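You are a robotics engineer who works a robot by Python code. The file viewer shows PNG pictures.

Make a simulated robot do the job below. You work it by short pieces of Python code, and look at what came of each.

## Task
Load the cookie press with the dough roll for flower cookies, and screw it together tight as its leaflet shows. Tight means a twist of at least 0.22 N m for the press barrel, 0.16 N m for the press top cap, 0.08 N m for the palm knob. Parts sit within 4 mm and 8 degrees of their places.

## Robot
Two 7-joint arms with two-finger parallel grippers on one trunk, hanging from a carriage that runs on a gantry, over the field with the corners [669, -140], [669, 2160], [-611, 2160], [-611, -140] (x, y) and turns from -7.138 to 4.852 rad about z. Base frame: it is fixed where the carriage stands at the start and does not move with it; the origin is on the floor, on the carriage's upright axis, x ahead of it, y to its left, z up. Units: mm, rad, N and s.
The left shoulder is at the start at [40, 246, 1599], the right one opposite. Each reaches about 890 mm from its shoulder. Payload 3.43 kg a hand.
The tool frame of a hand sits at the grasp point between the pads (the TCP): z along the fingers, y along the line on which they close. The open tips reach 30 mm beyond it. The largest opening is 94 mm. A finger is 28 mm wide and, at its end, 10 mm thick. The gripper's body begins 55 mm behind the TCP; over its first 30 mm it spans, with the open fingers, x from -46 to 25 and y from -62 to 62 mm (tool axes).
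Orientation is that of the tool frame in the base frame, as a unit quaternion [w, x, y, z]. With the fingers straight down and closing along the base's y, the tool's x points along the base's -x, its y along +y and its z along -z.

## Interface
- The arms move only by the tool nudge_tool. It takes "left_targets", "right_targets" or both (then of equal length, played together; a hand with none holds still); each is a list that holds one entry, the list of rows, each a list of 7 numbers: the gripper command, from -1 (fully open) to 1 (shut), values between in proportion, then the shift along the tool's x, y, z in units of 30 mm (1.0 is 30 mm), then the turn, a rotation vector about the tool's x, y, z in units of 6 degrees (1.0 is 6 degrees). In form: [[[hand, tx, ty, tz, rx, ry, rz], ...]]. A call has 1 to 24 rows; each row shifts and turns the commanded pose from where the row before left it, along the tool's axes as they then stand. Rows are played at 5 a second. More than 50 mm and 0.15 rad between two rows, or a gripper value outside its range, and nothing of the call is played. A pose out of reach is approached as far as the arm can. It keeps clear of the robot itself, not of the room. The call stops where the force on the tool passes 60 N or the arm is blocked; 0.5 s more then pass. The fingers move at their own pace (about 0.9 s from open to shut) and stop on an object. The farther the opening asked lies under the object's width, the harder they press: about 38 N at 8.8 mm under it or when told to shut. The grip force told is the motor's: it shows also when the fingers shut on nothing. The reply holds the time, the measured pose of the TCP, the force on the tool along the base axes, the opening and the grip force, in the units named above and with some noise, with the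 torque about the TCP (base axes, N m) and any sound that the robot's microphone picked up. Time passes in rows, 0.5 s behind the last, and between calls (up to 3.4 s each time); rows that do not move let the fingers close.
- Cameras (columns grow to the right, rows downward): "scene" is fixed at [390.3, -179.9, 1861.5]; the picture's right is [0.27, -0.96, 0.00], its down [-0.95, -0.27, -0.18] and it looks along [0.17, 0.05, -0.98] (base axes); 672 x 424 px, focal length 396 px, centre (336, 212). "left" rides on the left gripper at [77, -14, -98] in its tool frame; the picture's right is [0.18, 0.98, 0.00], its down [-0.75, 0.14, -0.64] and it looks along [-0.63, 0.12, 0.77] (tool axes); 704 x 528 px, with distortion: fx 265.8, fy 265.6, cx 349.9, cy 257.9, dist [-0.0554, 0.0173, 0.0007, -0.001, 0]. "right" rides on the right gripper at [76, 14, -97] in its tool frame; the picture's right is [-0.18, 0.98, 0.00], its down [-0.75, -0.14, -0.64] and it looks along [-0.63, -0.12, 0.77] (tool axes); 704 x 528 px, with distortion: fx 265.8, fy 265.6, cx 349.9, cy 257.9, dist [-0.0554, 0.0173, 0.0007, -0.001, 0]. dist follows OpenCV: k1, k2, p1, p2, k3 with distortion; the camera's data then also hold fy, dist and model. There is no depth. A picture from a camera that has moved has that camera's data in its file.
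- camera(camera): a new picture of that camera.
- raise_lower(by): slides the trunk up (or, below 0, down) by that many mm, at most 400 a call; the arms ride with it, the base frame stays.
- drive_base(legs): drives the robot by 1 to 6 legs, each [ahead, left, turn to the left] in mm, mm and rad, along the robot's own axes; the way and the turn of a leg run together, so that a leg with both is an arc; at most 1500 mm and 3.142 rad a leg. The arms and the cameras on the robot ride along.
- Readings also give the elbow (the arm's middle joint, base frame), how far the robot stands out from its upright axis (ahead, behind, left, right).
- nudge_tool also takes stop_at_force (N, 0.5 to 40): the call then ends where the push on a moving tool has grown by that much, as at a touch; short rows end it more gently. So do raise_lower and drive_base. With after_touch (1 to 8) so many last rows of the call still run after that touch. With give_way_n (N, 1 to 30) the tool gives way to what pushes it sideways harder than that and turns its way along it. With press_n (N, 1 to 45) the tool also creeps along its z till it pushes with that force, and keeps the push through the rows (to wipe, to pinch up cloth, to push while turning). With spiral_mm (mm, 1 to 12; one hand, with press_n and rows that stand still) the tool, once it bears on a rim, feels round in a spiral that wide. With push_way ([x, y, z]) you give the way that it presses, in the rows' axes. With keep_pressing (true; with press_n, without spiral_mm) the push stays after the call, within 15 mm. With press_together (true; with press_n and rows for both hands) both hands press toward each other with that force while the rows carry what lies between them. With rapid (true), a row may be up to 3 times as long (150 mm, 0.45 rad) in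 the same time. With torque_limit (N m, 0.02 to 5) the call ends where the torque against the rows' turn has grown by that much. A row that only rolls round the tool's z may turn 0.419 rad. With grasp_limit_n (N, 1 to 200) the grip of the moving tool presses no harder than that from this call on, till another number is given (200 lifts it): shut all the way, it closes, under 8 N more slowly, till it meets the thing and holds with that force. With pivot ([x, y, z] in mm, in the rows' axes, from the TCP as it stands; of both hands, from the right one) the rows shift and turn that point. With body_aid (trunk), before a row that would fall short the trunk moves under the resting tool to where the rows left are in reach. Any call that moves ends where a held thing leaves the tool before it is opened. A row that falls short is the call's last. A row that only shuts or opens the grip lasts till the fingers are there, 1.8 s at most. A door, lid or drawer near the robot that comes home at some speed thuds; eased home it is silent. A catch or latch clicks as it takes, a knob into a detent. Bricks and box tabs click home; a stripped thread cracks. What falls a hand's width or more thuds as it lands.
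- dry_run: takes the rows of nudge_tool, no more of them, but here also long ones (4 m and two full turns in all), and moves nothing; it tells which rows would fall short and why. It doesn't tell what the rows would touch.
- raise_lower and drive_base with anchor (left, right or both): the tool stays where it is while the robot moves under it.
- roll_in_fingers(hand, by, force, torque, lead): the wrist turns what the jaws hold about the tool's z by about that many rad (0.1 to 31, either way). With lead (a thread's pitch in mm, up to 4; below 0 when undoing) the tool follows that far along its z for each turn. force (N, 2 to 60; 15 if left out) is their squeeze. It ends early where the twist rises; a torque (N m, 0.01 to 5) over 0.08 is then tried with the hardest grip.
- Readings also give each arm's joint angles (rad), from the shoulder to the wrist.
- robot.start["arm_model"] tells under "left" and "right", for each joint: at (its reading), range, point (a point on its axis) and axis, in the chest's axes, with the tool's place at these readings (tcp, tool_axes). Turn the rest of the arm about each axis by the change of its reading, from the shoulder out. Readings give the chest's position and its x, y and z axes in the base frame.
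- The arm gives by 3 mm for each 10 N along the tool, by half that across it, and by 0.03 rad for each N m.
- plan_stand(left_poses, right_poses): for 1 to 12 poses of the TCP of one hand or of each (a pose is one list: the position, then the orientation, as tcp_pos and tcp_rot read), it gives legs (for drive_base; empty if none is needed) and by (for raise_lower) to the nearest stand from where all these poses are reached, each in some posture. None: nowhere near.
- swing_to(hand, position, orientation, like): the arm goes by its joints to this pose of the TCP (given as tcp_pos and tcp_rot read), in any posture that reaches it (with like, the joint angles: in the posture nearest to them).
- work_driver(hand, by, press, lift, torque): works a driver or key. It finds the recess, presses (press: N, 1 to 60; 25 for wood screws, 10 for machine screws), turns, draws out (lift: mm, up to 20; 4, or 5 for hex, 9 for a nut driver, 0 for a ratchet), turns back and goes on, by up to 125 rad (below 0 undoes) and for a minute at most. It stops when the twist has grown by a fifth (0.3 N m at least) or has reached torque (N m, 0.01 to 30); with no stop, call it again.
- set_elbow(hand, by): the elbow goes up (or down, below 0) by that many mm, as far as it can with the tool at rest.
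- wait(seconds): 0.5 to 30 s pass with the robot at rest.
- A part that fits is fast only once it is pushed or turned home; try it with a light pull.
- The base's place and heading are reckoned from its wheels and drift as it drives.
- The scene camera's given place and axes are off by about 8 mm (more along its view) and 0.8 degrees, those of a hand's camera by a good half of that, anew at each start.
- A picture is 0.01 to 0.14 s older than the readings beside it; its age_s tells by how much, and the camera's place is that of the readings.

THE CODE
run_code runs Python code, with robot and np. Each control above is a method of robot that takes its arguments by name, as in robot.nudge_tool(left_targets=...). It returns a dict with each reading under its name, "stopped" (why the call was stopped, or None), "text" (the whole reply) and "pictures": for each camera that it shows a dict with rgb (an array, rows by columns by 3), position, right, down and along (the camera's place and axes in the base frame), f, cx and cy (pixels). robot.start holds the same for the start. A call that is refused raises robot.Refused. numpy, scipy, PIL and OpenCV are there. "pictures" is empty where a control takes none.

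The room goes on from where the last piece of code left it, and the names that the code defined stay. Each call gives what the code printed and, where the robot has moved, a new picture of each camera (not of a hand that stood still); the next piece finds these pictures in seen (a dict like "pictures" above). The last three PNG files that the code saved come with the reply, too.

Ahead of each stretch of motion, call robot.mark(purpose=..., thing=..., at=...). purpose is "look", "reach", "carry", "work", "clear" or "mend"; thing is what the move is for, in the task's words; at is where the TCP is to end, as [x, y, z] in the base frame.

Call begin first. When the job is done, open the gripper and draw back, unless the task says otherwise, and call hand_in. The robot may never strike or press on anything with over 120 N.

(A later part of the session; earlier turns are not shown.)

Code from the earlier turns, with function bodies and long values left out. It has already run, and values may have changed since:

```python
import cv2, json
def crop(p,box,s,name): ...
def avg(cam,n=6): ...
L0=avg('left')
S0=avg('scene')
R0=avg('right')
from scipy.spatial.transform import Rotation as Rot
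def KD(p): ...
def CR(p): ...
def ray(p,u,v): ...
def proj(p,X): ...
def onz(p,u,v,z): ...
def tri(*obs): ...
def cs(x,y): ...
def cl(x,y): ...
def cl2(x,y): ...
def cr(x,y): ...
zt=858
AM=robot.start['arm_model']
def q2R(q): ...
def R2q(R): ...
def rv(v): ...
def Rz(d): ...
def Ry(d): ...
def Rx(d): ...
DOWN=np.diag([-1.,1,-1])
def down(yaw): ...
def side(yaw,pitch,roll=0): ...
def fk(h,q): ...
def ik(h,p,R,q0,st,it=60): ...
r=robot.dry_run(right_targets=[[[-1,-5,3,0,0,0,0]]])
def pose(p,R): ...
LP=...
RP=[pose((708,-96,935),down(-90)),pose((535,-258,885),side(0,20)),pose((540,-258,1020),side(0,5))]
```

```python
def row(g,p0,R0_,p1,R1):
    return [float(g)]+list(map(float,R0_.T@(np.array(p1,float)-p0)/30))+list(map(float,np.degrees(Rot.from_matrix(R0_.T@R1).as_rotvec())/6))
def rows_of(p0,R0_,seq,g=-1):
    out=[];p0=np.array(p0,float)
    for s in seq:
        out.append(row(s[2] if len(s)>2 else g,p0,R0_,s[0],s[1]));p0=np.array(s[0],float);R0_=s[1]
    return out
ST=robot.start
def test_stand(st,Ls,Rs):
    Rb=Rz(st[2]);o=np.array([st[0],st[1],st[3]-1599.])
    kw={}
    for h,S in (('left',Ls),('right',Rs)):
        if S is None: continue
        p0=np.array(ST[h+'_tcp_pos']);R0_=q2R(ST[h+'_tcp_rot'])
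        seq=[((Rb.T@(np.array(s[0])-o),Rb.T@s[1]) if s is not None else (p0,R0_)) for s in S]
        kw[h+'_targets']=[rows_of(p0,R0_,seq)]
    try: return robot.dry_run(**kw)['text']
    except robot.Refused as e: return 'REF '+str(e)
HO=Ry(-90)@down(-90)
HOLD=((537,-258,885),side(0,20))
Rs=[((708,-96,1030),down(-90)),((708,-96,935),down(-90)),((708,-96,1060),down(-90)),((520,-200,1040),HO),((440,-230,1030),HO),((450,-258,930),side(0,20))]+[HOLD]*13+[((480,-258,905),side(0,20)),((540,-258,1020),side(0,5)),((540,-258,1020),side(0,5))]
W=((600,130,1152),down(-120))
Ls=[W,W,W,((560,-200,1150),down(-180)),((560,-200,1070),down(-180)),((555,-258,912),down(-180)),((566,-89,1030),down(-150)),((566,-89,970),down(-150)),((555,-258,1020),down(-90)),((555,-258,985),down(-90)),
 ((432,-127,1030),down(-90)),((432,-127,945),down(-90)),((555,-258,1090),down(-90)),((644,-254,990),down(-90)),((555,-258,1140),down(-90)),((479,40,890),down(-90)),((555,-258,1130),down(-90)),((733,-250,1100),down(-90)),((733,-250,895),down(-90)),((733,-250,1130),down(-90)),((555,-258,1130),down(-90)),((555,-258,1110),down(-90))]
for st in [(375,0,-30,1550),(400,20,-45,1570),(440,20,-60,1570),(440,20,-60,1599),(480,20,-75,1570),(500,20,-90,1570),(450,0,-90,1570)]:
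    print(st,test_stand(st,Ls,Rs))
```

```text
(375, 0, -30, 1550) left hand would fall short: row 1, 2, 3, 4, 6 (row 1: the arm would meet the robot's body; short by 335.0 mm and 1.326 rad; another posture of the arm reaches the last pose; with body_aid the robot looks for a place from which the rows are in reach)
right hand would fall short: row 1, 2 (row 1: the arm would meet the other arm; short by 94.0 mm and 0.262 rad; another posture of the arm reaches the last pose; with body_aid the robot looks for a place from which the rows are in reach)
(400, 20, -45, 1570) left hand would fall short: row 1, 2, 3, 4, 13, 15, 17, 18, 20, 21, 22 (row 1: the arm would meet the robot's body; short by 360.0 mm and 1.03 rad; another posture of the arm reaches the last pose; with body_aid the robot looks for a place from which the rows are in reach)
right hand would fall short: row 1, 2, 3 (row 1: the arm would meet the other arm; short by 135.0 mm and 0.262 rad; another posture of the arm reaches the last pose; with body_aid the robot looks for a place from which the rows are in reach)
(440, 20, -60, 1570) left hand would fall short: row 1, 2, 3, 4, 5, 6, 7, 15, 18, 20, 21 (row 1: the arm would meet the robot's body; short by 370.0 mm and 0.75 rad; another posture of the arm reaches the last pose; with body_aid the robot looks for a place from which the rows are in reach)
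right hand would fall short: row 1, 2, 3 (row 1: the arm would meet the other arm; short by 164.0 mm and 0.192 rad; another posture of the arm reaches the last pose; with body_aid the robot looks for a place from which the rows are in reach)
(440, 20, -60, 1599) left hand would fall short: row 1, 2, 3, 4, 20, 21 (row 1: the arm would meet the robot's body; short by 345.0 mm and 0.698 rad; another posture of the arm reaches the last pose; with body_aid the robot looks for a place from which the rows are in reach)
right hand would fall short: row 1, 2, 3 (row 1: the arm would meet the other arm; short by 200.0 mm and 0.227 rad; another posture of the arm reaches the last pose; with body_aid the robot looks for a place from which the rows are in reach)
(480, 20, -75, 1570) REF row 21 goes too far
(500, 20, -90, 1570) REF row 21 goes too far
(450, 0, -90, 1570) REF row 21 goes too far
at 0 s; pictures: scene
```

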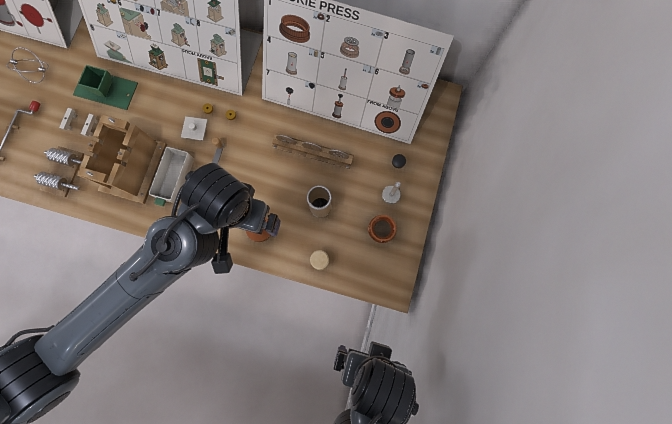

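```python
import re
st0=(0,0,0,1599)
def short(t): return re.sub(r'; (another|with body|the last|no clear)[^)]*','',t)
for h,d,n in (('right',[1,0,0],2),('right',[-1,0,0],12),('left',[0,-1,0],4),('left',[0,1,0],11),('left',[0,0,-1],17),('left',[1,0,0],12),('left',[-1,0,0],20),('right',[0,1,0],19)):
    q=np.array(ST[h+'_joint angles']);p=np.array(ST[h+'_tcp_pos'])
    for k in range(n): q,e,pts=ik(h,p+np.array(d)*15*(k+1),DOWN,q,st0)
    print(h,d,n,q,round(e,3),pts[3])
for rz in (-15,-7,7,15):
    print(rz,'up',short(robot.dry_run(right_targets=[[[-1,0,0,1,0,0,rz]]+[[-1,0,0,-.5,0,0,0]]*20])['text']))
print('up',short(robot.dry_run(right_targets=[[[-1,0,0,-.5,0,0,0]]*20])['text']))
for s in (1,-1):
  print('pitch',s,short(robot.dry_run(right_targets=[[[-1,0,0,0,0,s,0]]*20])['text']))
  print('roll R',s,short(robot.dry_run(right_targets=[[[-1,0,0,0,0,0,2*s]]*20])['text']))
  print('roll L',s,short(robot.dry_run(left_targets=[[[-1,0,0,0,0,0,2*s]]*20])['text']))
```

```text
right [1, 0, 0] 2 [-0.36 -0.01  0.07  2.13  0.1  -1.77 -0.16] 0.0 [ -51.8  -246.34 1271.36]
right [-1, 0, 0] 12 [-1.03 -0.37  0.17  2.46  0.24 -1.38 -0.64] 0.007 [-216.47 -128.02 1409.19]
left [0, -1, 0] 4 [ 0.34 -0.21 -0.64  1.38  0.22 -1.78  0.45] 0.0 [ 173.08  158.56 1298.42]
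left [0, 1, 0] 11 [ 0.14  0.01 -0.23  1.74  0.14 -1.87  0.09] 0.001 [ 115.87  243.32 1267.38]
left [0, 0, -1] 17 [ 0.63 -0.32 -0.41  0.12 -0.   -0.82  0.51] 0.009 [ 237.73  134.69 1345.61]
left [1, 0, 0] 12 [ 0.94 -0.32 -0.21  0.42  0.09 -1.4   0.29] 0.0 [ 316.05  132.98 1435.55]
left [-1, 0, 0] 20 [-0.07  0.35 -1.2   2.21  0.22 -1.86  1.  ] 0.0 [  29.35  335.78 1270.97]
right [0, 1, 0] 19 [-0.08  0.1  -0.84  1.93  0.05 -1.8   0.79] 0.0 [  35.4  -257.04 1258.95]
-15 up right hand would fall short: row 10, 11, 12, 13, 14, 15, 16, 17, 18, 19, 20, 21 (row 10: joint 6 at its end (1 is at the shoulder); short by 15.0 mm and 0.0 rad)
-7 up right hand would fall short: row 10, 11, 12, 13, 14, 15, 16, 17, 18, 19, 20, 21 (row 10: joint 6 at its end (1 is at the shoulder); short by 17.0 mm and 0.0 rad)
7 up right hand would fall short: row 10, 11, 12, 13, 14, 15, 16, 17, 18, 19, 20, 21 (row 10: joint 6 at its end (1 is at the shoulder); short by 17.0 mm and 0.0 rad)
15 up right hand would fall short: row 9, 10, 11, 12, 13, 14, 15, 16, 17, 18, 19, 20, 21 (row 9: joint 6 at its end (1 is at the shoulder); short by 4.0 mm and 0.0 rad)
up right hand would fall short: row 1, 2, 3, 4, 5, 6, 7, 8, 9, 10, 11, 12, 13, 14, 15, 16, 17, 18, 19, 20 (row 1: the arm would meet the robot's body; short by 9.0 mm and 0.0 rad)
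pitch 1 right hand would fall short: row 1, 2, 3, 4, 5, 6, 7, 8, 9, 10, 11, 12, 13, 14, 15, 16, 17, 18, 19, 20 (row 1: the arm would meet the robot's body; short by 0.0 mm and 0.087 rad)
roll R 1 right hand would fall short: row 19, 20 (row 19: joint 5, 7 at its end (1 is at the shoulder); short by 1.0 mm and 0.244 rad)
roll L 1 left hand would fall short: row 3, 4, 5, 6, 7, 8, 9, 10, 11, 12, 13, 14, 15, 16, 17 (row 3: the arm would meet the robot's body; short by 0.0 mm and 0.244 rad)
pitch -1 right hand would fall short: row 3, 4, 5, 6, 7, 8, 9, 10, 11, 12, 13, 14, 15, 16, 17, 18, 19, 20 (row 3: the arm would meet the robot's body; short by 0.0 mm and 0.07 rad)
roll R -1 right hand would fall short: row 15, 16, 17, 18, 19, 20 (row 15: the arm would meet the robot's body; short by 0.0 mm and 0.087 rad)
roll L -1 left hand would fall short: row 17, 18, 19, 20 (row 17: joint 5, 6, 7 at its end (1 is at the shoulder); short by 2.0 mm and 0.052 rad)
at 0 s; pictures: scene
```

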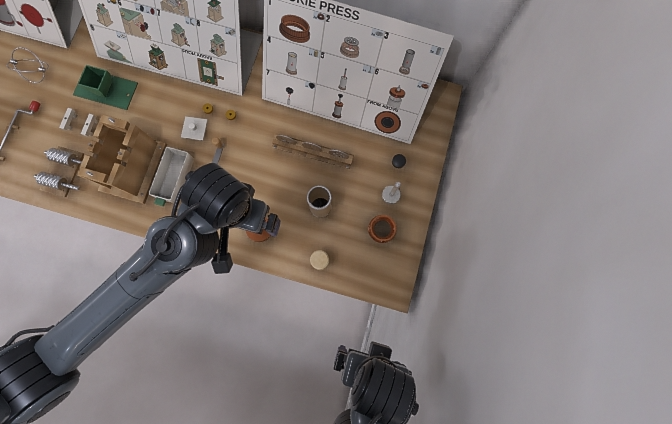

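```python
def emu(h,st,S,q=None,p0=None,R0_=None,pr=True):
    Rb=Rz(st[2]);o=np.array([st[0],st[1],st[3]-1599.])
    if q is None:
        q=np.array(ST[h+'_joint angles']);p0=Rb@np.array(ST[h+'_tcp_pos'])+o;R0_=Rb@DOWN
    out=[]
    for s in S:
        p,R=np.array(s[0],float),s[1];w=Rot.from_matrix(R@R0_.T).as_rotvec()
        n=int(max(np.linalg.norm(p-p0)/30,np.linalg.norm(w)/.15))+1
        for k in range(1,n+1): q,e,pts=ik(h,p0+(p-p0)*k/n,rv(w*k/n)@R0_,q,st)
        p0,R0_=p,R;out.append(q)
        if pr: print(' ',h[0],p,q,round(e,2),pts[3].round())
    return out
W=((800,-200,1190),down(-180))
for st in [(420,-20,-45,1580),(450,10,-60,1580),(470,35,-75,1580),(480,50,-90,1580)]:
    Rb=Rz(st[2]);o=np.array([st[0],st[1],st[3]-1599.])
    W=(Rb@np.array([330,330,1130])+o,down(st[2]-90))
    W0=(Rb@np.array([430,100,1130])+o,down(st[2]-45))
    print(st,W[0])
    L1=[W0,W]+Ls[3:14];L2=[W0,W]+Ls[13:]
    print(short(test_stand(st,L1,None)));print(short(test_stand(st,L2,None)))
    emu('left',st,[W0,W]+Ls[3:]);emu('right',st,Rs[:7]+Rs[-3:-1])
```

```text
.02  0.16 -1.42  1.76  0.21 -1.6   0.68] 0.0 [ 703.  111. 1241.]
  l [ 432. -127.  945.] [-0.06  0.11 -1.35  1.48  0.18 -1.36  0.65] 0.0 [ 680.  114. 1240.]
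  l [ 555. -258. 1090.] [-0.02  0.03 -0.88  1.8   0.02 -1.77  0.33] 0.0 [ 678.   81. 1240.]
  l [ 644. -254.  990.] [-0.08  0.06 -0.63  1.59 -0.03 -1.49  0.14] 0.0 [ 684.  101. 1240.]
  l [ 555. -258. 1140.] [-0.    0.01 -0.88  1.92  0.02 -1.91  0.33] 0.0 [ 676.   72. 1241.]
  l [479.  40. 890.] [-0.1   0.41 -1.63  1.54  0.29 -1.13  0.84] 0.0 [ 758.  181. 1258.]
  l [ 555. -258. 1130.] [-0.02  0.   -0.85  1.9  -0.05 -1.88  0.37] 0.0 [ 671.   76. 1241.]
  l [ 733. -250. 1100.] [-0.11  0.02 -0.35  1.91 -0.08 -1.8  -0.1 ] 0.0 [ 676.  104. 1240.]
  l [ 733. -250.  895.] [-0.01  0.03 -0.4   1.23 -0.06 -1.21 -0.07] 0.0 [ 693.   75. 1241.]
  l [ 733. -250. 1130.] [-0.1   0.01 -0.34  1.98 -0.09 -1.88 -0.1 ] 0.0 [ 674.   98. 1240.]
  l [ 555. -258. 1130.] [-0.03 -0.   -0.84  1.9  -0.07 -1.88  0.38] 0.0 [ 669.   77. 1241.]
  l [ 555. -258. 1110.] [-0.03  0.01 -0.84  1.85 -0.07 -1.82  0.39] 0.0 [ 671.   80. 1241.]
  r [ 708.  -96. 1030.] [ 0.07 -0.18 -1.21  1.37  0.32 -1.56  1.42] 0.0 [ 352. -131. 1254.]
  r [708. -96. 935.] [ 0.05 -0.28 -1.11  1.    0.25 -1.26  1.41] 0.0 [ 375. -114. 1263.]
  r [ 708.  -96. 1060.] [ 0.09 -0.17 -1.23  1.46  0.34 -1.65  1.42] 0.0 [ 351. -138. 1253.]
  r [ 520. -200. 1040.] [-0.4   0.51 -0.68  1.53 -0.29  0.68  1.49] 0.0 [  79. -138. 1290.]
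  r [ 440. -230. 1030.] [-0.45  0.64 -0.61  1.48 -0.31  0.85  1.53] 0.0 [  44. -155. 1315.]
  r [ 450. -258.  930.] [-0.15  0.68 -1.06  1.3   0.06  0.58  0.25] 0.0 [  79. -221. 1300.]
  r [ 537. -258.  885.] [ 0.01  0.4  -1.1   0.98  0.02  0.6   0.22] 0.0 [ 171. -215. 1258.]
  r [ 480. -258.  905.] [-0.08  0.56 -1.08  1.15  0.04  0.6   0.23] 0.0 [ 115. -218. 1279.]
  r [ 540. -258. 1020.] [-0.12  0.63 -1.03  1.46  0.08  0.61  0.25] 0.0 [  94. -221. 1290.]
(470, 35, -75, 1580) [ 874.17 -198.35 1111.  ]
left hand would fall short: row 1, 2, 3, 4, 5 (row 1: the arm would meet the robot's body; short by 56.0 mm and 0.436 rad)
left hand would fall short: row 1, 2, 3, 7, 9, 10 (row 1: the arm would meet the robot's body; short by 56.0 mm and 0.436 rad)
  l [ 677.88 -354.47 1111.  ] [ 0.07 -0.06 -0.3   1.73 -0.15 -1.81 -0.33] 0.0 [ 703.    2. 1245.]
  l [ 874.17 -198.35 1111.  ] [-0.17 -0.23  0.48  2.06 -0.48 -1.83 -1.62] 0.0 [ 650.   72. 1247.]
  l [ 560. -200. 1150.] [-0.33 -0.11 -0.49  2.13 -0.68 -1.97 -0.76] 0.0 [ 648.  126. 1254.]
  l [ 560. -200. 1070.] [-0.26  0.04 -0.54  1.93 -0.71 -1.73 -0.6 ] 0.0 [ 699.  118. 1245.]
  l [ 555. -258.  912.] [ 0.13  0.11 -0.87  1.25 -0.51 -1.21 -0.48] 0.0 [ 749.    1. 1246.]
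  l [ 566.  -89. 1030.] [-0.3   0.44 -0.9   2.04 -0.31 -1.51 -0.03] 0.0 [ 816.  165. 1271.]
  l [566. -89. 970.] [-0.2   0.45 -1.01  1.85 -0.27 -1.35  0.03] 0.0 [ 825.  137. 1266.]
  l [ 555. -258. 1020.] [-0.08  0.07 -0.75  1.68  0.07 -1.57  0.42] 0.0 [ 720.   63. 1240.]
  l [ 555. -258.  985.] [-0.07  0.06 -0.74  1.57  0.07 -1.48  0.42] 0.0 [ 716.   60. 1240.]
  l [ 432. -127. 1030.] [-0.03  0.14 -1.32  1.75  0.27 -1.6   0.79] 0.0 [ 735.   66. 1240.]
  l [ 432. -127.  945.] [-0.08  0.08 -1.24  1.46  0.23 -1.36  0.75] 0.0 [ 711.   76. 1240.]
  l [ 555. -258. 1090.] [-0.06  0.08 -0.76  1.87  0.08 -1.77  0.42] 0.0 [ 724.   60. 1240.]
  l [ 644. -254.  990.] [-0.17  0.09 -0.49  1.68  0.03 -1.49  0.21] 0.0 [ 725.   94. 1242.]
  l [ 555. -258. 1140.] [-0.03  0.07 -0.77  1.98  0.08 -1.91  0.43] 0.0 [ 723.   50. 1240.]
  l [479.  40. 890.] [-0.14  0.33 -1.57  1.49  0.33 -1.14  1.  ] 0.0 [ 783.  124. 1252.]
  l [ 555. -258. 1130.] [-0.06  0.06 -0.74  1.96  0.01 -1.88  0.47] 0.0 [ 718.   56. 1240.]
  l [ 733. -250. 1100.] [-0.23  0.05 -0.21  2.02  0.01 -1.79 -0.05] 0.0 [ 717.  109. 1243.]
  l [ 733. -250.  895.] [-0.14  0.03 -0.21  1.36  0.01 -1.21 -0.06] 0.0 [ 717.   77. 1240.]
  l [ 733. -250. 1130.] [-0.22  0.05 -0.21  2.09  0.01 -1.87 -0.05] 0.0 [ 717.  104. 1243.]
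  l [ 555. -258. 1130.] [-0.06  0.05 -0.73  1.96 -0.   -1.88  0.47] 0.0 [ 716.   57. 1240.]
  l [ 555. -258. 1110.] [-0.07  0.06 -0.73  1.92 -0.   -1.82  0.47] 0.0 [ 718.   60. 1240.]
  r [ 708.  -96. 1030.] [ 0.06 -0.22 -1.27  1.33  0.22 -1.55  1.32] 0.0 [ 350.  -69. 1257.]
  r [708. -96. 935.] [ 0.06 -0.31 -1.2   0.94  0.18 -1.25  1.32] 0.0 [ 377.  -62. 1268.]
  r [ 708.  -96. 1060.] [ 0.08 -0.21 -1.29  1.42  0.24 -1.64  1.32] 0.0 [ 348.  -74. 1257.]
  r [ 520. -200. 1040.] [-0.29  0.21 -0.24  1.3  -1.16  0.39  1.08] 0.0 [ 165.  -19. 1252.]
  r [ 440. -230. 1030.] [-0.24  0.35 -0.21  1.2  -1.27  0.54  1.05] 0.0 [ 126.  -51. 1261.]
  r [ 450. -258.  930.] [-0.05  0.46 -0.64  1.08 -0.76  0.48 -0.26] 0.0 [ 117. -110. 1267.]
  r [ 537. -258.  885.] [ 0.16  0.2  -0.81  0.65 -0.68  0.57 -0.33] 0.0 [ 219. -150. 1251.]
  r [ 480. -258.  905.] [ 0.04  0.35 -0.71  0.89 -0.74  0.52 -0.31] 0.0 [ 157. -128. 1256.]
  r [ 540. -258. 1020.] [-0.08  0.36 -0.59  1.26 -0.8   0.51 -0.21] 0.0 [ 143.  -94. 1256.]
(480, 50, -90, 1580) [ 810. -280. 1111.]
left hand would fall short: row 1, 2, 3, 4, 5 (row 1: the arm would meet the robot's body; short by 56.0 mm and 0.436 rad)
left hand would fall short: row 1, 2, 3, 9, 10 (row 1: the arm would meet the robot's body; short by 56.0 mm and 0.436 rad)
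  l [ 580. -380. 1111.] [ 0.07 -0.06 -0.3   1.73 -0.15 -1.81 -0.33] 0.0 [ 697.  -42. 1245.]
  l [ 810. -280. 1111.] [-0.17 -0.23  0.48  2.06 -0.48 -1.83 -1.62] 0.0 [ 663.   39. 1247.]
  l [ 560. -200. 1150.] [-0.41 -0.08 -0.35  2.23 -0.62 -1.94 -0.68] 0.0 [ 687.  117. 1259.]
  l [ 560. -200. 1070.] [-0.36  0.07 -0.4   2.03 -0.66 -1.7  -0.52] 0.0 [ 737.  102. 1253.]
  l [ 555. -258.  912.] [ 0.01  0.2  -0.69  1.38 -0.49 -1.22 -0.41] 0.0 [ 775.  -18. 1244.]
  l [ 566.  -89. 1030.] [-0.36  0.5  -0.88  2.09 -0.17 -1.48  0.1 ] 0.0 [ 868.  100. 1284.]
  l [566. -89. 970.] [-0.28  0.49 -0.95  1.89 -0.15 -1.33  0.13] 0.0 [ 864.   79. 1277.]
  l [ 555. -258. 1020.] [-0.18  0.12 -0.59  1.78  0.13 -1.57  0.47] 0.0 [ 750.   45. 1242.]
  l [ 555. -258.  985.] [-0.18  0.1  -0.57  1.67  0.12 -1.47  0.46] 0.0 [ 744.   44. 1242.]
  l [ 432. -127. 1030.] [-0.06  0.18 -1.22  1.79  0.34 -1.6   0.89] 0.0 [ 759.   19. 1242.]
  l [ 432. -127.  945.] [-0.12  0.11 -1.12  1.51  0.29 -1.35  0.84] 0.0 [ 734.   37. 1241.]
  l [ 555. -258. 1090.] [-0.16  0.15 -0.62  1.98  0.16 -1.76  0.48] 0.0 [ 759.   38. 1243.]
  l [ 644. -254.  990.] [-0.31  0.09 -0.3   1.79  0.1  -1.46  0.22] 0.0 [ 747.   86. 1249.]
  l [ 555. -258. 1140.] [-0.12  0.16 -0.63  2.09  0.16 -1.91  0.5 ] 0.0 [ 760.   26. 1242.]
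  l [479.  40. 890.] [-0.18  0.29 -1.49  1.47  0.38 -1.14  1.14] 0.0 [ 792.   67. 1251.]
  l [ 555. -258. 1130.] [-0.15  0.13 -0.59  2.07  0.07 -1.88  0.53] 0.0 [ 753.   35. 1242.]
  l [ 733. -250. 1100.] [-0.39  0.03 -0.02  2.15  0.12 -1.75 -0.08] 0.0 [ 737.  110. 1255.]
  l [ 733. -250.  895.] [-0.28 -0.05  0.05  1.48  0.08 -1.2  -0.14] 0.0 [ 712.   74. 1246.]
  l [ 733. -250. 1130.] [-0.38  0.05 -0.03  2.22  0.13 -1.84 -0.08] 0.0 [ 743.  106. 1254.]
  l [ 555. -258. 1130.] [-0.15  0.13 -0.59  2.07  0.07 -1.88  0.54] 0.0 [ 752.   36. 1242.]
  l [ 555. -258. 1110.] [-0.16  0.13 -0.59  2.03  0.07 -1.82  0.53] 0.0 [ 753.   40. 1242.]
  r [ 708.  -96. 1030.] [ 0.06 -0.28 -1.36  1.25  0.13 -1.53  1.24] 0.0 [ 358.  -14. 1264.]
  r [708. -96. 935.] [ 0.07 -0.37 -1.32  0.83  0.07 -1.22  1.28] 0.03 [ 385.  -19. 1277.]
  r [ 708.  -96. 1060.] [ 0.06 -0.27 -1.36  1.34  0.1  -1.62  1.27] 0.0 [ 355.  -16. 1263.]
  r [ 520. -200. 1040.] [-0.07  0.06 -0.19  1.02 -1.44  0.15  0.96] 0.0 [ 220.    2. 1240.]
  r [ 440. -230. 1030.] [ 0.07  0.26 -0.37  0.91 -1.44  0.43  0.97] 0.0 [ 158.  -43. 1253.]
  r [ 450. -258.  930.] [ 0.26  0.3  -0.87  0.78 -0.94  0.49 -0.36] 0.0 [ 155.  -95. 1266.]
  r [ 537. -258.  885.] [ 0.44 -0.07 -1.43  0.2  -0.46  0.92 -0.01] 0.0 [ 289. -136. 1278.]
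  r [ 480. -258.  905.] [ 0.49 -0.03 -1.09  0.06 -0.99  0.82 -0.56] 0.0 [ 271. -161. 1288.]
  r [ 540. -258. 1020.] [ 2.94 -0.31  0.29  0.06 -1.44  0.14 -2.97] 4.32 [ 337.  -26. 1902.]
at 0 s; pictures: scene
```

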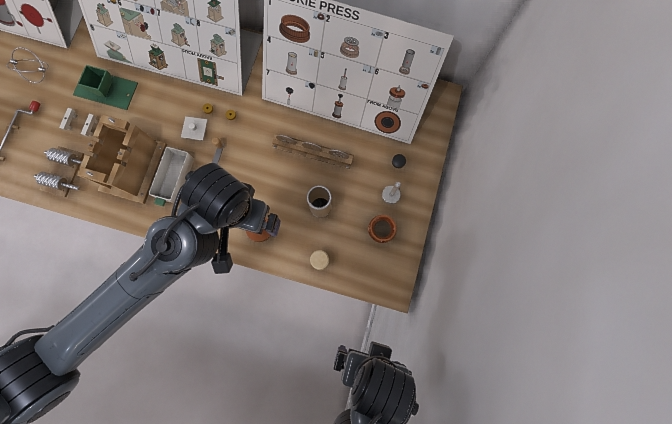

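```python
o,d=ray(S0,453,35.5);b=np.array([800,-272,858.])
for z in (1080,1100,1120,1140): X=onz(S0,453,35.5,z);print(X,np.linalg.norm(X-b))
DC=np.array([555,-215,1010.]);RLh=Ry(50)@down(-90);RRh=side(0,50)
print(RLh[:,2],RRh[:,2])
for st in [(490,-10,-70,1575),(480,-20,-65,1599)]:
    print(st)
    Rb=Rz(st[2]);o=np.array([st[0],st[1],st[3]-1599.])
    RW=(Rb@np.array([230,-140,1100])+o,down(st[2]+30))
    HL=(DC-RLh[:,2]*45,RLh)
    L1=[((708,-96,1060),down(-90)),((708,-96,935),down(-90)),((708,-96,1000),down(-90)),HL,HL,(DC-RLh[:,2]*100,RLh),((660,-80,1100),down(-100)),((660,-80,1100),down(-100)),((660,-80,1100),down(-100)),((566,-89,1030),down(-90)),((566,-89,970),down(-90))]
    R1=[RW,RW,RW,(DC-RRh[:,2]*90,RRh),(DC-RRh[:,2]*27,RRh),(DC-RRh[:,2]*27,RRh),((555,-258,912),down(0)),((520,-258,980),side(0,60,80)),((450,-258,940),side(0,25,170)),((480,-258,905),side(0,20,180)),((537,-258,885),side(0,20,180))]
    print(short(test_stand(st,L1,R1)))
    emu('left',st,L1);emu('right',st,R1+[((540,-258,1020),side(0,5,180))])
```

```text
[ 970.63 -280.66 1080.  ] 280.1287126204474
[ 955.77 -278.08 1100.  ] 287.86550552964513
[ 940.92 -275.5  1120.  ] 297.51544448463375
[ 926.07 -272.92 1140.  ] 308.8992828310585
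[-0.77  0.   -0.64] [ 0.64  0.   -0.77]
(490, -10, -70, 1575)
left hand would fall short: row 4, 10 (row 4: the arm would meet the robot's body; short by 132.0 mm and 0.681 rad)
right hand would fall short: row 8 (row 8: the arm would meet the robot's body; short by 45.0 mm and 0.855 rad)
  l [ 708.  -96. 1060.] [-0.7   0.41 -0.46  2.27  0.16 -1.47  0.1 ] 0.0 [ 787.  251. 1316.]
  l [708. -96. 935.] [-0.63  0.27 -0.41  1.86  0.1  -1.18  0.04] 0.0 [ 749.  223. 1291.]
  l [ 708.  -96. 1000.] [-0.68  0.33 -0.43  2.08  0.14 -1.33  0.05] 0.0 [ 764.  242. 1306.]
  l [ 589.47 -215.   1038.93] [-0.29 -0.37 -0.08  1.68  1.25 -1.98 -1.6 ] 0.08 [ 597.   51. 1265.]
  l [ 589.47 -215.   1038.93] [-0.29 -0.37 -0.08  1.68  1.25 -1.98 -1.6 ] 0.08 [ 597.   51. 1265.]
  l [ 631.6  -215.   1074.28] [-0.32 -0.37  0.04  1.86  0.86 -1.98 -1.31] 0.2 [ 596.   61. 1265.]
  l [ 660.  -80. 1100.] [-0.33  0.73 -1.09  2.38  0.5  -1.59  0.19] 0.0 [ 904.  176. 1315.]
  l [ 660.  -80. 1100.] [-0.33  0.73 -1.09  2.38  0.5  -1.59  0.19] 0.0 [ 904.  176. 1315.]
  l [ 660.  -80. 1100.] [-0.33  0.73 -1.09  2.38  0.5  -1.59  0.19] 0.0 [ 904.  176. 1315.]
  l [ 566.  -89. 1030.] [-0.11  0.52 -1.38  2.06  0.44 -1.53  0.62] 0.0 [ 857.  112. 1266.]
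  l [566. -89. 970.] [-0.23  0.44 -1.23  1.86  0.39 -1.36  0.53] 0.0 [ 824.  137. 1262.]
  r [ 437.11 -274.01 1076.  ] [-0.49  0.22 -0.41  2.19 -0.09 -1.65  0.03] 0.0 [ 168.  -31. 1267.]
  r [ 437.11 -274.01 1076.  ] [-0.49  0.22 -0.41  2.19 -0.09 -1.65  0.03] 0.0 [ 168.  -31. 1267.]
  r [ 437.11 -274.01 1076.  ] [-0.49  0.22 -0.41  2.19 -0.09 -1.65  0.03] 0.0 [ 168.  -31. 1267.]
  r [ 497.15 -215.   1078.94] [-0.7  -0.34  0.25  2.13 -1.35 -0.94 -0.34] 0.0 [ 308.   77. 1309.]
  r [ 537.64 -215.   1030.68] [-0.69 -0.37  0.14  1.94 -0.98 -0.95 -0.69] 0.0 [ 323.   77. 1311.]
  r [ 537.64 -215.   1030.68] [-0.69 -0.37  0.14  1.94 -0.98 -0.95 -0.69] 0.0 [ 323.   77. 1311.]
  r [ 555. -258.  912.] [-0.2  -0.   -0.71  1.43  0.43 -1.25 -0.93] 0.0 [ 276.  -82. 1238.]
  r [ 520. -258.  980.] [-0.57 -0.37  0.14  1.81 -0.65 -1.07  0.44] 0.0 [ 334.   46. 1292.]
  r [ 450. -258.  940.] [-0.32 -0.06  0.49  1.16 -1.44 -0.34  2.18] 0.0 [ 250.  -53. 1245.]
  r [ 480. -258.  905.] [-0.17 -0.02  0.46  0.76 -1.39 -0.25  2.13] 0.0 [ 256. -108. 1236.]
  r [ 537. -258.  885.] [-0.05 -0.05  0.4   0.55 -1.25 -0.21  2.01] 0.0 [ 282. -140. 1235.]
  r [ 540. -258. 1020.] [-0.32 -0.04  0.22  1.23 -1.44  0.03  2.49] 0.0 [ 253.  -56. 1244.]
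(480, -20, -65, 1599)
left hand would fall short: row 4 (row 4: the arm would meet the robot's body; short by 128.0 mm and 0.646 rad)
  l [ 708.  -96. 1060.] [-0.68  0.35 -0.42  2.19  0.1  -1.43  0.01] 0.0 [ 738.  256. 1330.]
  l [708. -96. 935.] [-0.57  0.25 -0.41  1.76  0.06 -1.14 -0.02] 0.0 [ 719.  218. 1305.]
  l [ 708.  -96. 1000.] [-0.64  0.3  -0.41  1.99  0.08 -1.29 -0.01] 0.0 [ 726.  242. 1320.]
  l [ 589.47 -215.   1038.93] [-0.23 -0.37 -0.08  1.54  1.3  -1.98 -1.73] 0.04 [ 589.   33. 1286.]
  l [ 589.47 -215.   1038.93] [-0.23 -0.37 -0.08  1.54  1.3  -1.98 -1.73] 0.04 [ 589.   33. 1286.]
  l [ 631.6  -215.   1074.28] [-0.28 -0.37  0.03  1.75  0.85 -1.98 -1.38] 0.15 [ 585.   48. 1287.]
  l [ 660.  -80. 1100.] [-0.31  0.69 -1.12  2.3   0.77 -1.55 -0.15] 0.0 [ 863.  196. 1328.]
  l [ 660.  -80. 1100.] [-0.31  0.69 -1.12  2.3   0.77 -1.55 -0.15] 0.0 [ 863.  196. 1328.]
  l [ 660.  -80. 1100.] [-0.31  0.69 -1.12  2.3   0.77 -1.55 -0.15] 0.0 [ 863.  196. 1328.]
  l [ 566.  -89. 1030.] [-0.18  0.46 -1.37  1.97  0.77 -1.45  0.18] 0.0 [ 810.  145. 1286.]
  l [566. -89. 970.] [-0.37  0.34 -1.1   1.77  0.6  -1.25  0.11] 0.0 [ 755.  179. 1287.]
  r [ 450.32 -287.62 1100.  ] [-0.49  0.22 -0.41  2.19 -0.09 -1.65  0.03] 0.0 [ 161.  -69. 1291.]
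  r [ 450.32 -287.62 1100.  ] [-0.49  0.22 -0.41  2.19 -0.09 -1.65  0.03] 0.0 [ 161.  -69. 1291.]
  r [ 450.32 -287.62 1100.  ] [-0.49  0.22 -0.41  2.19 -0.09 -1.65  0.03] 0.0 [ 161.  -69. 1291.]
  r [ 497.15 -215.   1078.94] [-0.8  -0.11  0.05  2.1  -0.95 -0.78 -0.4 ] 0.0 [ 214.   55. 1343.]
  r [ 537.64 -215.   1030.68] [-0.72 -0.17 -0.03  1.9  -0.75 -0.77 -0.61] 0.0 [ 243.   43. 1328.]
  r [ 537.64 -215.   1030.68] [-0.72 -0.17 -0.03  1.9  -0.75 -0.77 -0.61] 0.0 [ 243.   43. 1328.]
  r [ 555. -258.  912.] [-0.23 -0.03 -0.65  1.36  0.42 -1.16 -0.9 ] 0.0 [ 279. -100. 1264.]
  r [ 520. -258.  980.] [-0.6  -0.37  0.15  1.76 -0.56 -0.97  0.4 ] 0.0 [ 316.   29. 1319.]
  r [ 450. -258.  940.] [-0.3  -0.12  0.66  1.03 -1.44 -0.39  2.02] 0.0 [ 262.  -81. 1268.]
  r [ 480. -258.  905.] [-0.11 -0.02  0.62  0.52 -1.36 -0.28  1.93] 0.0 [ 258. -154. 1259.]
  r [ 537. -258.  885.] [ 0.08 -0.03  1.05  0.08 -1.12 -0.61  1.43] 0.0 [ 277. -205. 1262.]
  r [ 540. -258. 1020.] [ 2.94  0.3  -1.08  0.06 -1.38 -0.12 -2.97] 4.37 [ 204. -249. 1920.]
at 0 s; pictures: scene
```

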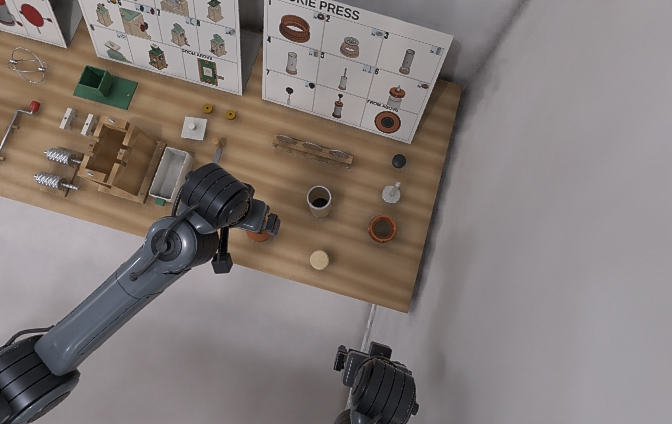

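```python
DC=np.array([555,-205,1050.]);RLh=Rz(55)@Ry(90)@down(-90);RRh=down(-125)
for st in [(480,-10,-65,1575),(470,-10,-65,1560),(470,-30,-60,1599)]:
    print(st)
    Rb=Rz(st[2]);o=np.array([st[0],st[1],st[3]-1599.])
    RW=((450,-230,1110),down(-125))
    HL=(DC-RLh[:,2]*45,RLh)
    L1=[((708,-96,1060),down(-90)),((708,-96,935),down(-90)),((708,-96,1000),down(-90)),HL,HL,HL,(DC-RLh[:,2]*100,RLh),((690,-60,1080),down(-90)),((690,-60,1080),down(-90)),((566,-89,1060),down(-90)),((566,-89,1030),down(-90)),((566,-89,970),down(-90))]
    R1=[RW,RW,RW,RW,(DC-RRh[:,2]*60,RRh),(DC-RRh[:,2]*27,RRh),(DC-RRh[:,2]*27,RRh),((555,-258,912),RRh),((520,-258,950),side(0,70,150)),((470,-258,930),side(0,35,175)),((480,-258,905),side(0,20,180)),((537,-258,885),side(0,20,180))]
    print(short(test_stand(st,L1,R1)))
    emu('left',st,L1);emu('right',st,R1[3:]+[((540,-258,1020),side(0,5,180))])
```

```text
(480, -10, -65, 1575)
left hand would fall short: row 4, 10 (row 4: the arm would meet the robot's body; short by 129.0 mm and 1.501 rad)
  l [ 708.  -96. 1060.] [-0.66  0.36 -0.44  2.25  0.11 -1.51  0.01] 0.0 [ 743.  261. 1303.]
  l [708. -96. 935.] [-0.58  0.25 -0.41  1.83  0.07 -1.21 -0.03] 0.0 [ 719.  230. 1282.]
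  l [ 708.  -96. 1000.] [-0.63  0.3  -0.42  2.06  0.1  -1.36 -0.02] 0.0 [ 729.  250. 1295.]
  l [ 580.81 -168.14 1050.  ] [ 0.79 -0.37  2.54  1.79 -0.3  -1.98 -1.39] 1.06 [ 713. -178. 1330.]
  l [ 580.81 -168.14 1050.  ] [ 0.79 -0.37  2.54  1.79 -0.3  -1.98 -1.39] 1.06 [ 713. -178. 1330.]
  l [ 580.81 -168.14 1050.  ] [ 0.79 -0.37  2.54  1.79 -0.3  -1.98 -1.39] 1.06 [ 713. -178. 1330.]
  l [ 612.36 -123.08 1050.  ] [ 0.68 -0.37  2.54  1.73 -0.32 -1.98 -1.37] 0.92 [ 701. -153. 1309.]
  l [ 690.  -60. 1080.] [ 1.56 -0.37  2.54  2.48 -0.08 -1.   -2.74] 1.34 [ 760. -279. 1546.]
  l [ 690.  -60. 1080.] [ 1.56 -0.37  2.54  2.48 -0.08 -1.   -2.74] 1.34 [ 760. -279. 1546.]
  l [ 566.  -89. 1060.] [ 0.56 -0.37  2.54  2.48 -1.44  1.06 -1.57] 3.34 [ 686. -122. 1288.]
  l [ 566.  -89. 1030.] [ 1.   -0.37 -2.54  0.72  1.44  1.98  0.19] 2.01 [ 698. -225. 1386.]
  l [566. -89. 970.] [ 0.45 -0.37 -2.54  0.06  1.44  1.98 -0.41] 1.89 [ 641. -103. 1286.]
  r [ 450. -230. 1110.] [-0.41  0.47 -0.75  2.32  0.24 -1.72  1.66] 0.0 [ 109. -114. 1280.]
  r [ 555. -205. 1110.] [-0.13  0.28 -0.99  2.12  0.15 -1.82  1.92] 0.0 [ 201. -154. 1243.]
  r [ 555. -205. 1077.] [-0.15  0.28 -0.98  2.04  0.15 -1.72  1.91] 0.0 [ 198. -148. 1243.]
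  r [ 555. -205. 1077.] [-0.15  0.28 -0.98  2.04  0.15 -1.72  1.91] 0.0 [ 198. -148. 1243.]
  r [ 555. -258.  912.] [-0.16  0.12 -0.75  1.47  0.07 -1.28  1.73] 0.0 [ 244. -130. 1237.]
  r [ 520. -258.  950.] [-0.54 -0.09 -0.19  1.76 -0.25 -1.04  1.81] 0.0 [ 245.   -1. 1270.]
  r [ 470. -258.  930.] [-0.39 -0.23  0.57  1.34 -1.3  -0.54  2.24] 0.0 [ 285.  -32. 1256.]
  r [ 480. -258.  905.] [-0.2  -0.07  0.59  0.79 -1.4  -0.29  2.1 ] 0.0 [ 261. -111. 1237.]
  r [ 537. -258.  885.] [-0.09 -0.09  0.53  0.59 -1.27 -0.26  1.98] 0.0 [ 286. -140. 1235.]
  r [ 540. -258. 1020.] [-0.36 -0.09  0.3   1.26 -1.44  0.03  2.47] 0.0 [ 254.  -60. 1248.]
(470, -10, -65, 1560)
left hand would fall short: row 4, 10, 11 (row 4: the arm would meet the robot's body; short by 138.0 mm and 1.588 rad)
  l [ 708.  -96. 1060.] [-0.68  0.33 -0.39  2.29  0.12 -1.55 -0.05] 0.0 [ 724.  264. 1289.]
  l [708. -96. 935.] [-0.61  0.22 -0.35  1.89  0.09 -1.24 -0.1 ] 0.0 [ 698.  236. 1270.]
  l [ 708.  -96. 1000.] [-0.66  0.28 -0.37  2.11  0.12 -1.4  -0.09] 0.0 [ 709.  254. 1282.]
  l [ 580.81 -168.14 1050.  ] [-0.33 -0.37  0.79  2.04  1.24 -1.98 -1.82] 1.6 [ 582.   91. 1247.]
  l [ 580.81 -168.14 1050.  ] [-0.33 -0.37  0.79  2.04  1.24 -1.98 -1.82] 1.6 [ 582.   91. 1247.]
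  l [ 580.81 -168.14 1050.  ] [-0.33 -0.37  0.79  2.04  1.24 -1.98 -1.82] 1.6 [ 582.   91. 1247.]
  l [ 612.36 -123.08 1050.  ] [-0.26 -0.37  1.07  2.19  1.01 -1.98 -1.71] 1.79 [ 593.   78. 1241.]
  l [ 690.  -60. 1080.] [-0.34  0.74 -1.09  2.37  1.09 -1.57 -0.31] 0.0 [ 866.  215. 1302.]
  l [ 690.  -60. 1080.] [-0.34  0.74 -1.09  2.37  1.09 -1.57 -0.31] 0.0 [ 866.  215. 1302.]
  l [ 566.  -89. 1060.] [ 0.06  0.55 -1.57  2.18  0.74 -1.66  0.39] 0.0 [ 853.  104. 1255.]
  l [ 566.  -89. 1030.] [-0.05  0.52 -1.47  2.09  0.77 -1.57  0.28] 0.0 [ 832.  128. 1250.]
  l [566. -89. 970.] [-0.29  0.41 -1.19  1.9   0.7  -1.38  0.09] 0.0 [ 772.  177. 1247.]
  r [ 450. -230. 1110.] [-0.38  0.45 -0.76  2.34  0.19 -1.77  1.71] 0.0 [ 109. -118. 1259.]
  r [ 555. -205. 1110.] [-0.12  0.24 -0.98  2.13  0.1  -1.87  1.95] 0.0 [ 204. -152. 1225.]
  r [ 555. -205. 1077.] [-0.14  0.25 -0.98  2.05  0.11 -1.77  1.94] 0.0 [ 200. -149. 1226.]
  r [ 555. -205. 1077.] [-0.14  0.25 -0.98  2.05  0.11 -1.77  1.94] 0.0 [ 200. -149. 1226.]
  r [ 555. -258.  912.] [-0.14  0.12 -0.77  1.51  0.05 -1.32  1.77] 0.0 [ 235. -135. 1221.]
  r [ 520. -258.  950.] [-0.54 -0.09 -0.23  1.8  -0.22 -1.08  1.83] 0.0 [ 234.   -2. 1255.]
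  r [ 470. -258.  930.] [-0.4  -0.28  0.59  1.41 -1.32 -0.59  2.27] 0.0 [ 288.  -24. 1245.]
  r [ 480. -258.  905.] [-0.23 -0.13  0.62  0.91 -1.43 -0.34  2.16] 0.0 [ 264.  -93. 1225.]
  r [ 537. -258.  885.] [-0.14 -0.16  0.57  0.75 -1.29 -0.33  2.05] 0.0 [ 288. -115. 1222.]
  r [ 540. -258. 1020.] [-0.38 -0.12  0.31  1.34 -1.44 -0.    2.51] 0.0 [ 252.  -49. 1235.]
(470, -30, -60, 1599)
left hand would fall short: row 4 (row 4: the arm would meet the robot's body; short by 123.0 mm and 1.431 rad)
  l [ 708.  -96. 1060.] [-0.66  0.32 -0.4   2.17  0.05 -1.45 -0.07] 0.0 [ 698.  259. 1324.]
  l [708. -96. 935.] [-0.54  0.25 -0.4   1.74  0.03 -1.15 -0.08] 0.0 [ 691.  221. 1300.]
  l [ 708.  -96. 1000.] [-0.62  0.29 -0.4   1.98  0.04 -1.31 -0.08] 0.0 [ 693.  244. 1314.]
  l [ 580.81 -168.14 1050.  ] [-0.5  -0.07  0.2   1.26 -1.44  0.19  0.78] 0.0 [ 622.  167. 1287.]
  l [ 580.81 -168.14 1050.  ] [-0.5  -0.07  0.2   1.26 -1.44  0.19  0.78] 0.0 [ 622.  167. 1287.]
  l [ 580.81 -168.14 1050.  ] [-0.5  -0.07  0.2   1.26 -1.44  0.19  0.78] 0.0 [ 622.  167. 1287.]
  l [ 612.36 -123.08 1050.  ] [-0.55  0.07  0.16  1.28 -1.44  0.34  0.8 ] 0.0 [ 653.  202. 1295.]
  l [ 690.  -60. 1080.] [-0.65  0.28 -0.17  2.23 -1.28 -1.46  1.06] 0.0 [ 692.  252. 1319.]
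  l [ 690.  -60. 1080.] [-0.65  0.28 -0.17  2.23 -1.28 -1.46  1.06] 0.0 [ 692.  252. 1319.]
  l [ 566.  -89. 1060.] [-0.29  0.39 -0.88  2.04 -1.08 -1.56  1.51] 0.0 [ 759.  174. 1284.]
  l [ 566.  -89. 1030.] [-0.08  0.46 -1.12  1.95 -1.02 -1.43  1.66] 0.0 [ 806.  132. 1283.]
  l [566. -89. 970.] [ 0.2   0.48 -1.52  1.77 -0.71 -1.22  1.67] 0.0 [ 848.   67. 1291.]
  r [ 450. -230. 1110.] [-0.4   0.54 -0.86  2.28  0.32 -1.63  1.79] 0.0 [  94. -180. 1312.]
  r [ 555. -205. 1110.] [-0.12  0.32 -1.07  2.08  0.24 -1.75  2.  ] 0.0 [ 195. -205. 1269.]
  r [ 555. -205. 1077.] [-0.15  0.31 -1.05  1.99  0.24 -1.65  1.97] 0.0 [ 194. -197. 1269.]
  r [ 555. -205. 1077.] [-0.15  0.31 -1.05  1.99  0.24 -1.65  1.97] 0.0 [ 194. -197. 1269.]
  r [ 555. -258.  912.] [-0.18  0.11 -0.75  1.41  0.12 -1.2   1.79] 0.0 [ 244. -163. 1261.]
  r [ 520. -258.  950.] [-0.55 -0.01 -0.26  1.7  -0.19 -0.92  1.94] 0.0 [ 210.  -50. 1295.]
  r [ 470. -258.  930.] [-0.5  -0.06  0.29  1.31 -1.05 -0.24  2.32] 0.0 [ 219.  -62. 1288.]
  r [ 480. -258.  905.] [-0.25  0.06  0.25  0.72 -1.22  0.13  2.16] 0.0 [ 227. -155. 1264.]
  r [ 537. -258.  885.] [-0.06  0.03  0.13  0.43 -1.12  0.22  2.07] 0.0 [ 270. -202. 1259.]
  r [ 540. -258. 1020.] [-0.37 -0.12  0.36  1.15 -1.43  0.06  2.34] 0.0 [ 254.  -91. 1274.]
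at 0 s; pictures: scene
```

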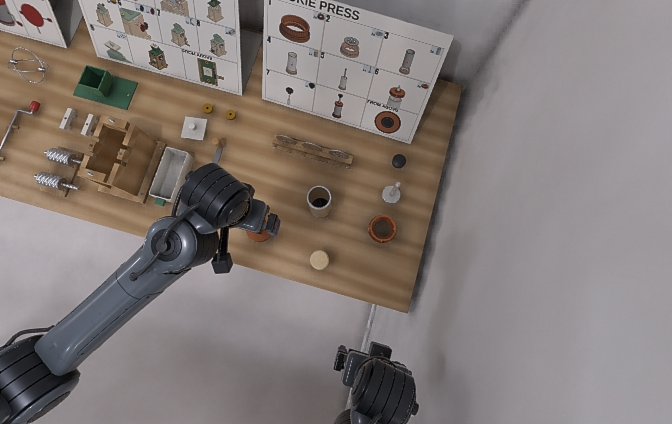

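```python
DC=np.array([570,-225,1055.]);RLh=side(-110,0,-90);RRh=down(-110)
for st in [(470,-15,-62,1599),(470,-15,-62,1575)]:
    print(st)
    RW=((450,-230,1110),down(-110))
    HL=(DC-RLh[:,2]*45,RLh)
    L1=[((708,-96,1060),down(-90)),((708,-96,935),down(-90)),((708,-96,990),down(-90)),((675,-130,1030),side(-95,55,-25)),HL,HL,HL,(DC-RLh[:,2]*100,RLh),((620,-110,1065),side(-110,45,-90)),((566,-89,1050),down(-20)),((566,-89,1050),down(-20)),((566,-89,1030),down(-20)),((566,-89,970),down(-20))]
    R1=[RW,RW,RW,RW,RW,(DC-RRh[:,2]*60,RRh),(DC-RRh[:,2]*27,RRh),(DC-RRh[:,2]*27,RRh),((555,-258,912),RRh),((520,-258,950),side(0,70,150)),((470,-258,930),side(0,35,175)),((480,-258,905),side(0,20,180)),((537,-258,885),side(0,20,180))]
    L1+= [((566,-89,1030),down(-20)),((555,-258,1030),down(30)),((555,-258,985),down(30)),((555,-258,985),down(-100)),((555,-258,985),down(-230))]
    R1+=[R1[-1]]*5
    print(short(test_stand(st,L1,R1)))
emu('left',st,L1);emu('right',st,R1[3:13]+[((540,-258,1020),side(0,5,180))]);
```

```text
(470, -15, -62, 1599)
left hand would fall short: row 10 (row 10: the arm would meet the robot's body; short by 9.0 mm and 0.122 rad)
(470, -15, -62, 1575)
left hand would fall short: row 10 (row 10: the arm would meet the robot's body; short by 14.0 mm and 0.192 rad)
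  l [ 708.  -96. 1060.] [-0.65  0.32 -0.4   2.24  0.08 -1.52 -0.06] 0.0 [ 709.  263. 1298.]
  l [708. -96. 935.] [-0.56  0.24 -0.39  1.82  0.06 -1.22 -0.09] 0.0 [ 694.  232. 1279.]
  l [708. -96. 990.] [-0.61  0.27 -0.39  2.02  0.07 -1.35 -0.09] 0.0 [ 699.  249. 1289.]
  l [ 675. -130. 1030.] [-0.93 -0.04 -0.09  2.11 -0.28 -0.64  0.09] 0.0 [ 573.  280. 1347.]
  l [ 585.39 -182.71 1055.  ] [-0.68 -0.07  0.04  1.52 -1.04  0.4   0.93] 0.0 [ 597.  220. 1293.]
  l [ 585.39 -182.71 1055.  ] [-0.68 -0.07  0.04  1.52 -1.04  0.4   0.93] 0.0 [ 597.  220. 1293.]
  l [ 585.39 -182.71 1055.  ] [-0.68 -0.07  0.04  1.52 -1.04  0.4   0.93] 0.0 [ 597.  220. 1293.]
  l [ 604.2  -131.03 1055.  ] [-0.75 -0.01  0.09  1.53 -1.09  0.49  0.93] 0.0 [ 609.  250. 1306.]
  l [ 620. -110. 1065.] [-1.04 -0.19  0.08  2.15 -0.75 -0.51  1.1 ] 0.0 [ 524.  276. 1379.]
  l [ 566.  -89. 1050.] [-0.84 -0.37 -0.63  2.04  1.37 -0.87 -0.36] 0.0 [ 482.  188. 1350.]
  l [ 566.  -89. 1050.] [-0.84 -0.37 -0.63  2.04  1.37 -0.87 -0.36] 0.0 [ 482.  188. 1350.]
  l [ 566.  -89. 1030.] [-0.83 -0.35 -0.6   1.99  1.28 -0.89 -0.25] 0.0 [ 490.  191. 1344.]
  l [566. -89. 970.] [-0.79 -0.31 -0.5   1.81  0.99 -0.89  0.03] 0.0 [ 506.  191. 1331.]
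  l [ 566.  -89. 1030.] [-0.81 -0.33 -0.62  1.98  1.3  -0.9  -0.24] 0.0 [ 496.  193. 1340.]
  l [ 555. -258. 1030.] [-0.24 -0.37 -0.66  1.5   1.44 -1.07  0.62] 0.22 [ 559.   41. 1269.]
  l [ 555. -258.  985.] [-0.24 -0.37 -0.67  1.41  1.31 -1.12  0.96] 0.0 [ 559.   42. 1269.]
  l [ 555. -258.  985.] [-0.07  0.02 -0.99  1.55  0.59 -1.48 -0.26] 0.0 [ 685.   64. 1235.]
  l [ 555. -258.  985.] [-0.01  0.08 -0.87  1.56 -0.52 -1.48 -1.55] 0.0 [ 717.   51. 1235.]
  r [ 450. -230. 1110.] [-0.43  0.47 -0.74  2.33  0.18 -1.71  1.51] 0.0 [ 102. -133. 1282.]
  r [ 450. -230. 1110.] [-0.43  0.47 -0.74  2.33  0.18 -1.71  1.51] 0.0 [ 102. -133. 1282.]
  r [ 570. -225. 1115.] [-0.12  0.21 -0.92  2.09  0.11 -1.84  1.67] 0.0 [ 218. -168. 1239.]
  r [ 570. -225. 1082.] [-0.14  0.22 -0.92  2.01  0.11 -1.75  1.66] 0.0 [ 214. -164. 1240.]
  r [ 570. -225. 1082.] [-0.14  0.22 -0.92  2.01  0.11 -1.75  1.66] 0.0 [ 214. -164. 1240.]
  r [ 555. -258.  912.] [-0.16  0.13 -0.75  1.48  0.06 -1.28  1.54] 0.0 [ 237. -148. 1237.]
  r [ 520. -258.  950.] [-0.57 -0.15 -0.16  1.77 -0.17 -1.03  1.73] 0.0 [ 247.   -3. 1278.]
  r [ 470. -258.  930.] [-0.41 -0.28  0.63  1.36 -1.29 -0.55  2.21] 0.0 [ 287.  -36. 1261.]
  r [ 480. -258.  905.] [-0.22 -0.1   0.65  0.82 -1.4  -0.29  2.09] 0.0 [ 262. -114. 1239.]
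  r [ 537. -258.  885.] [-0.12 -0.12  0.59  0.63 -1.27 -0.26  1.97] 0.0 [ 286. -142. 1236.]
  r [ 540. -258. 1020.] [-0.38 -0.13  0.35  1.27 -1.44  0.02  2.45] 0.0 [ 254.  -64. 1251.]
at 0 s; pictures: scene
```

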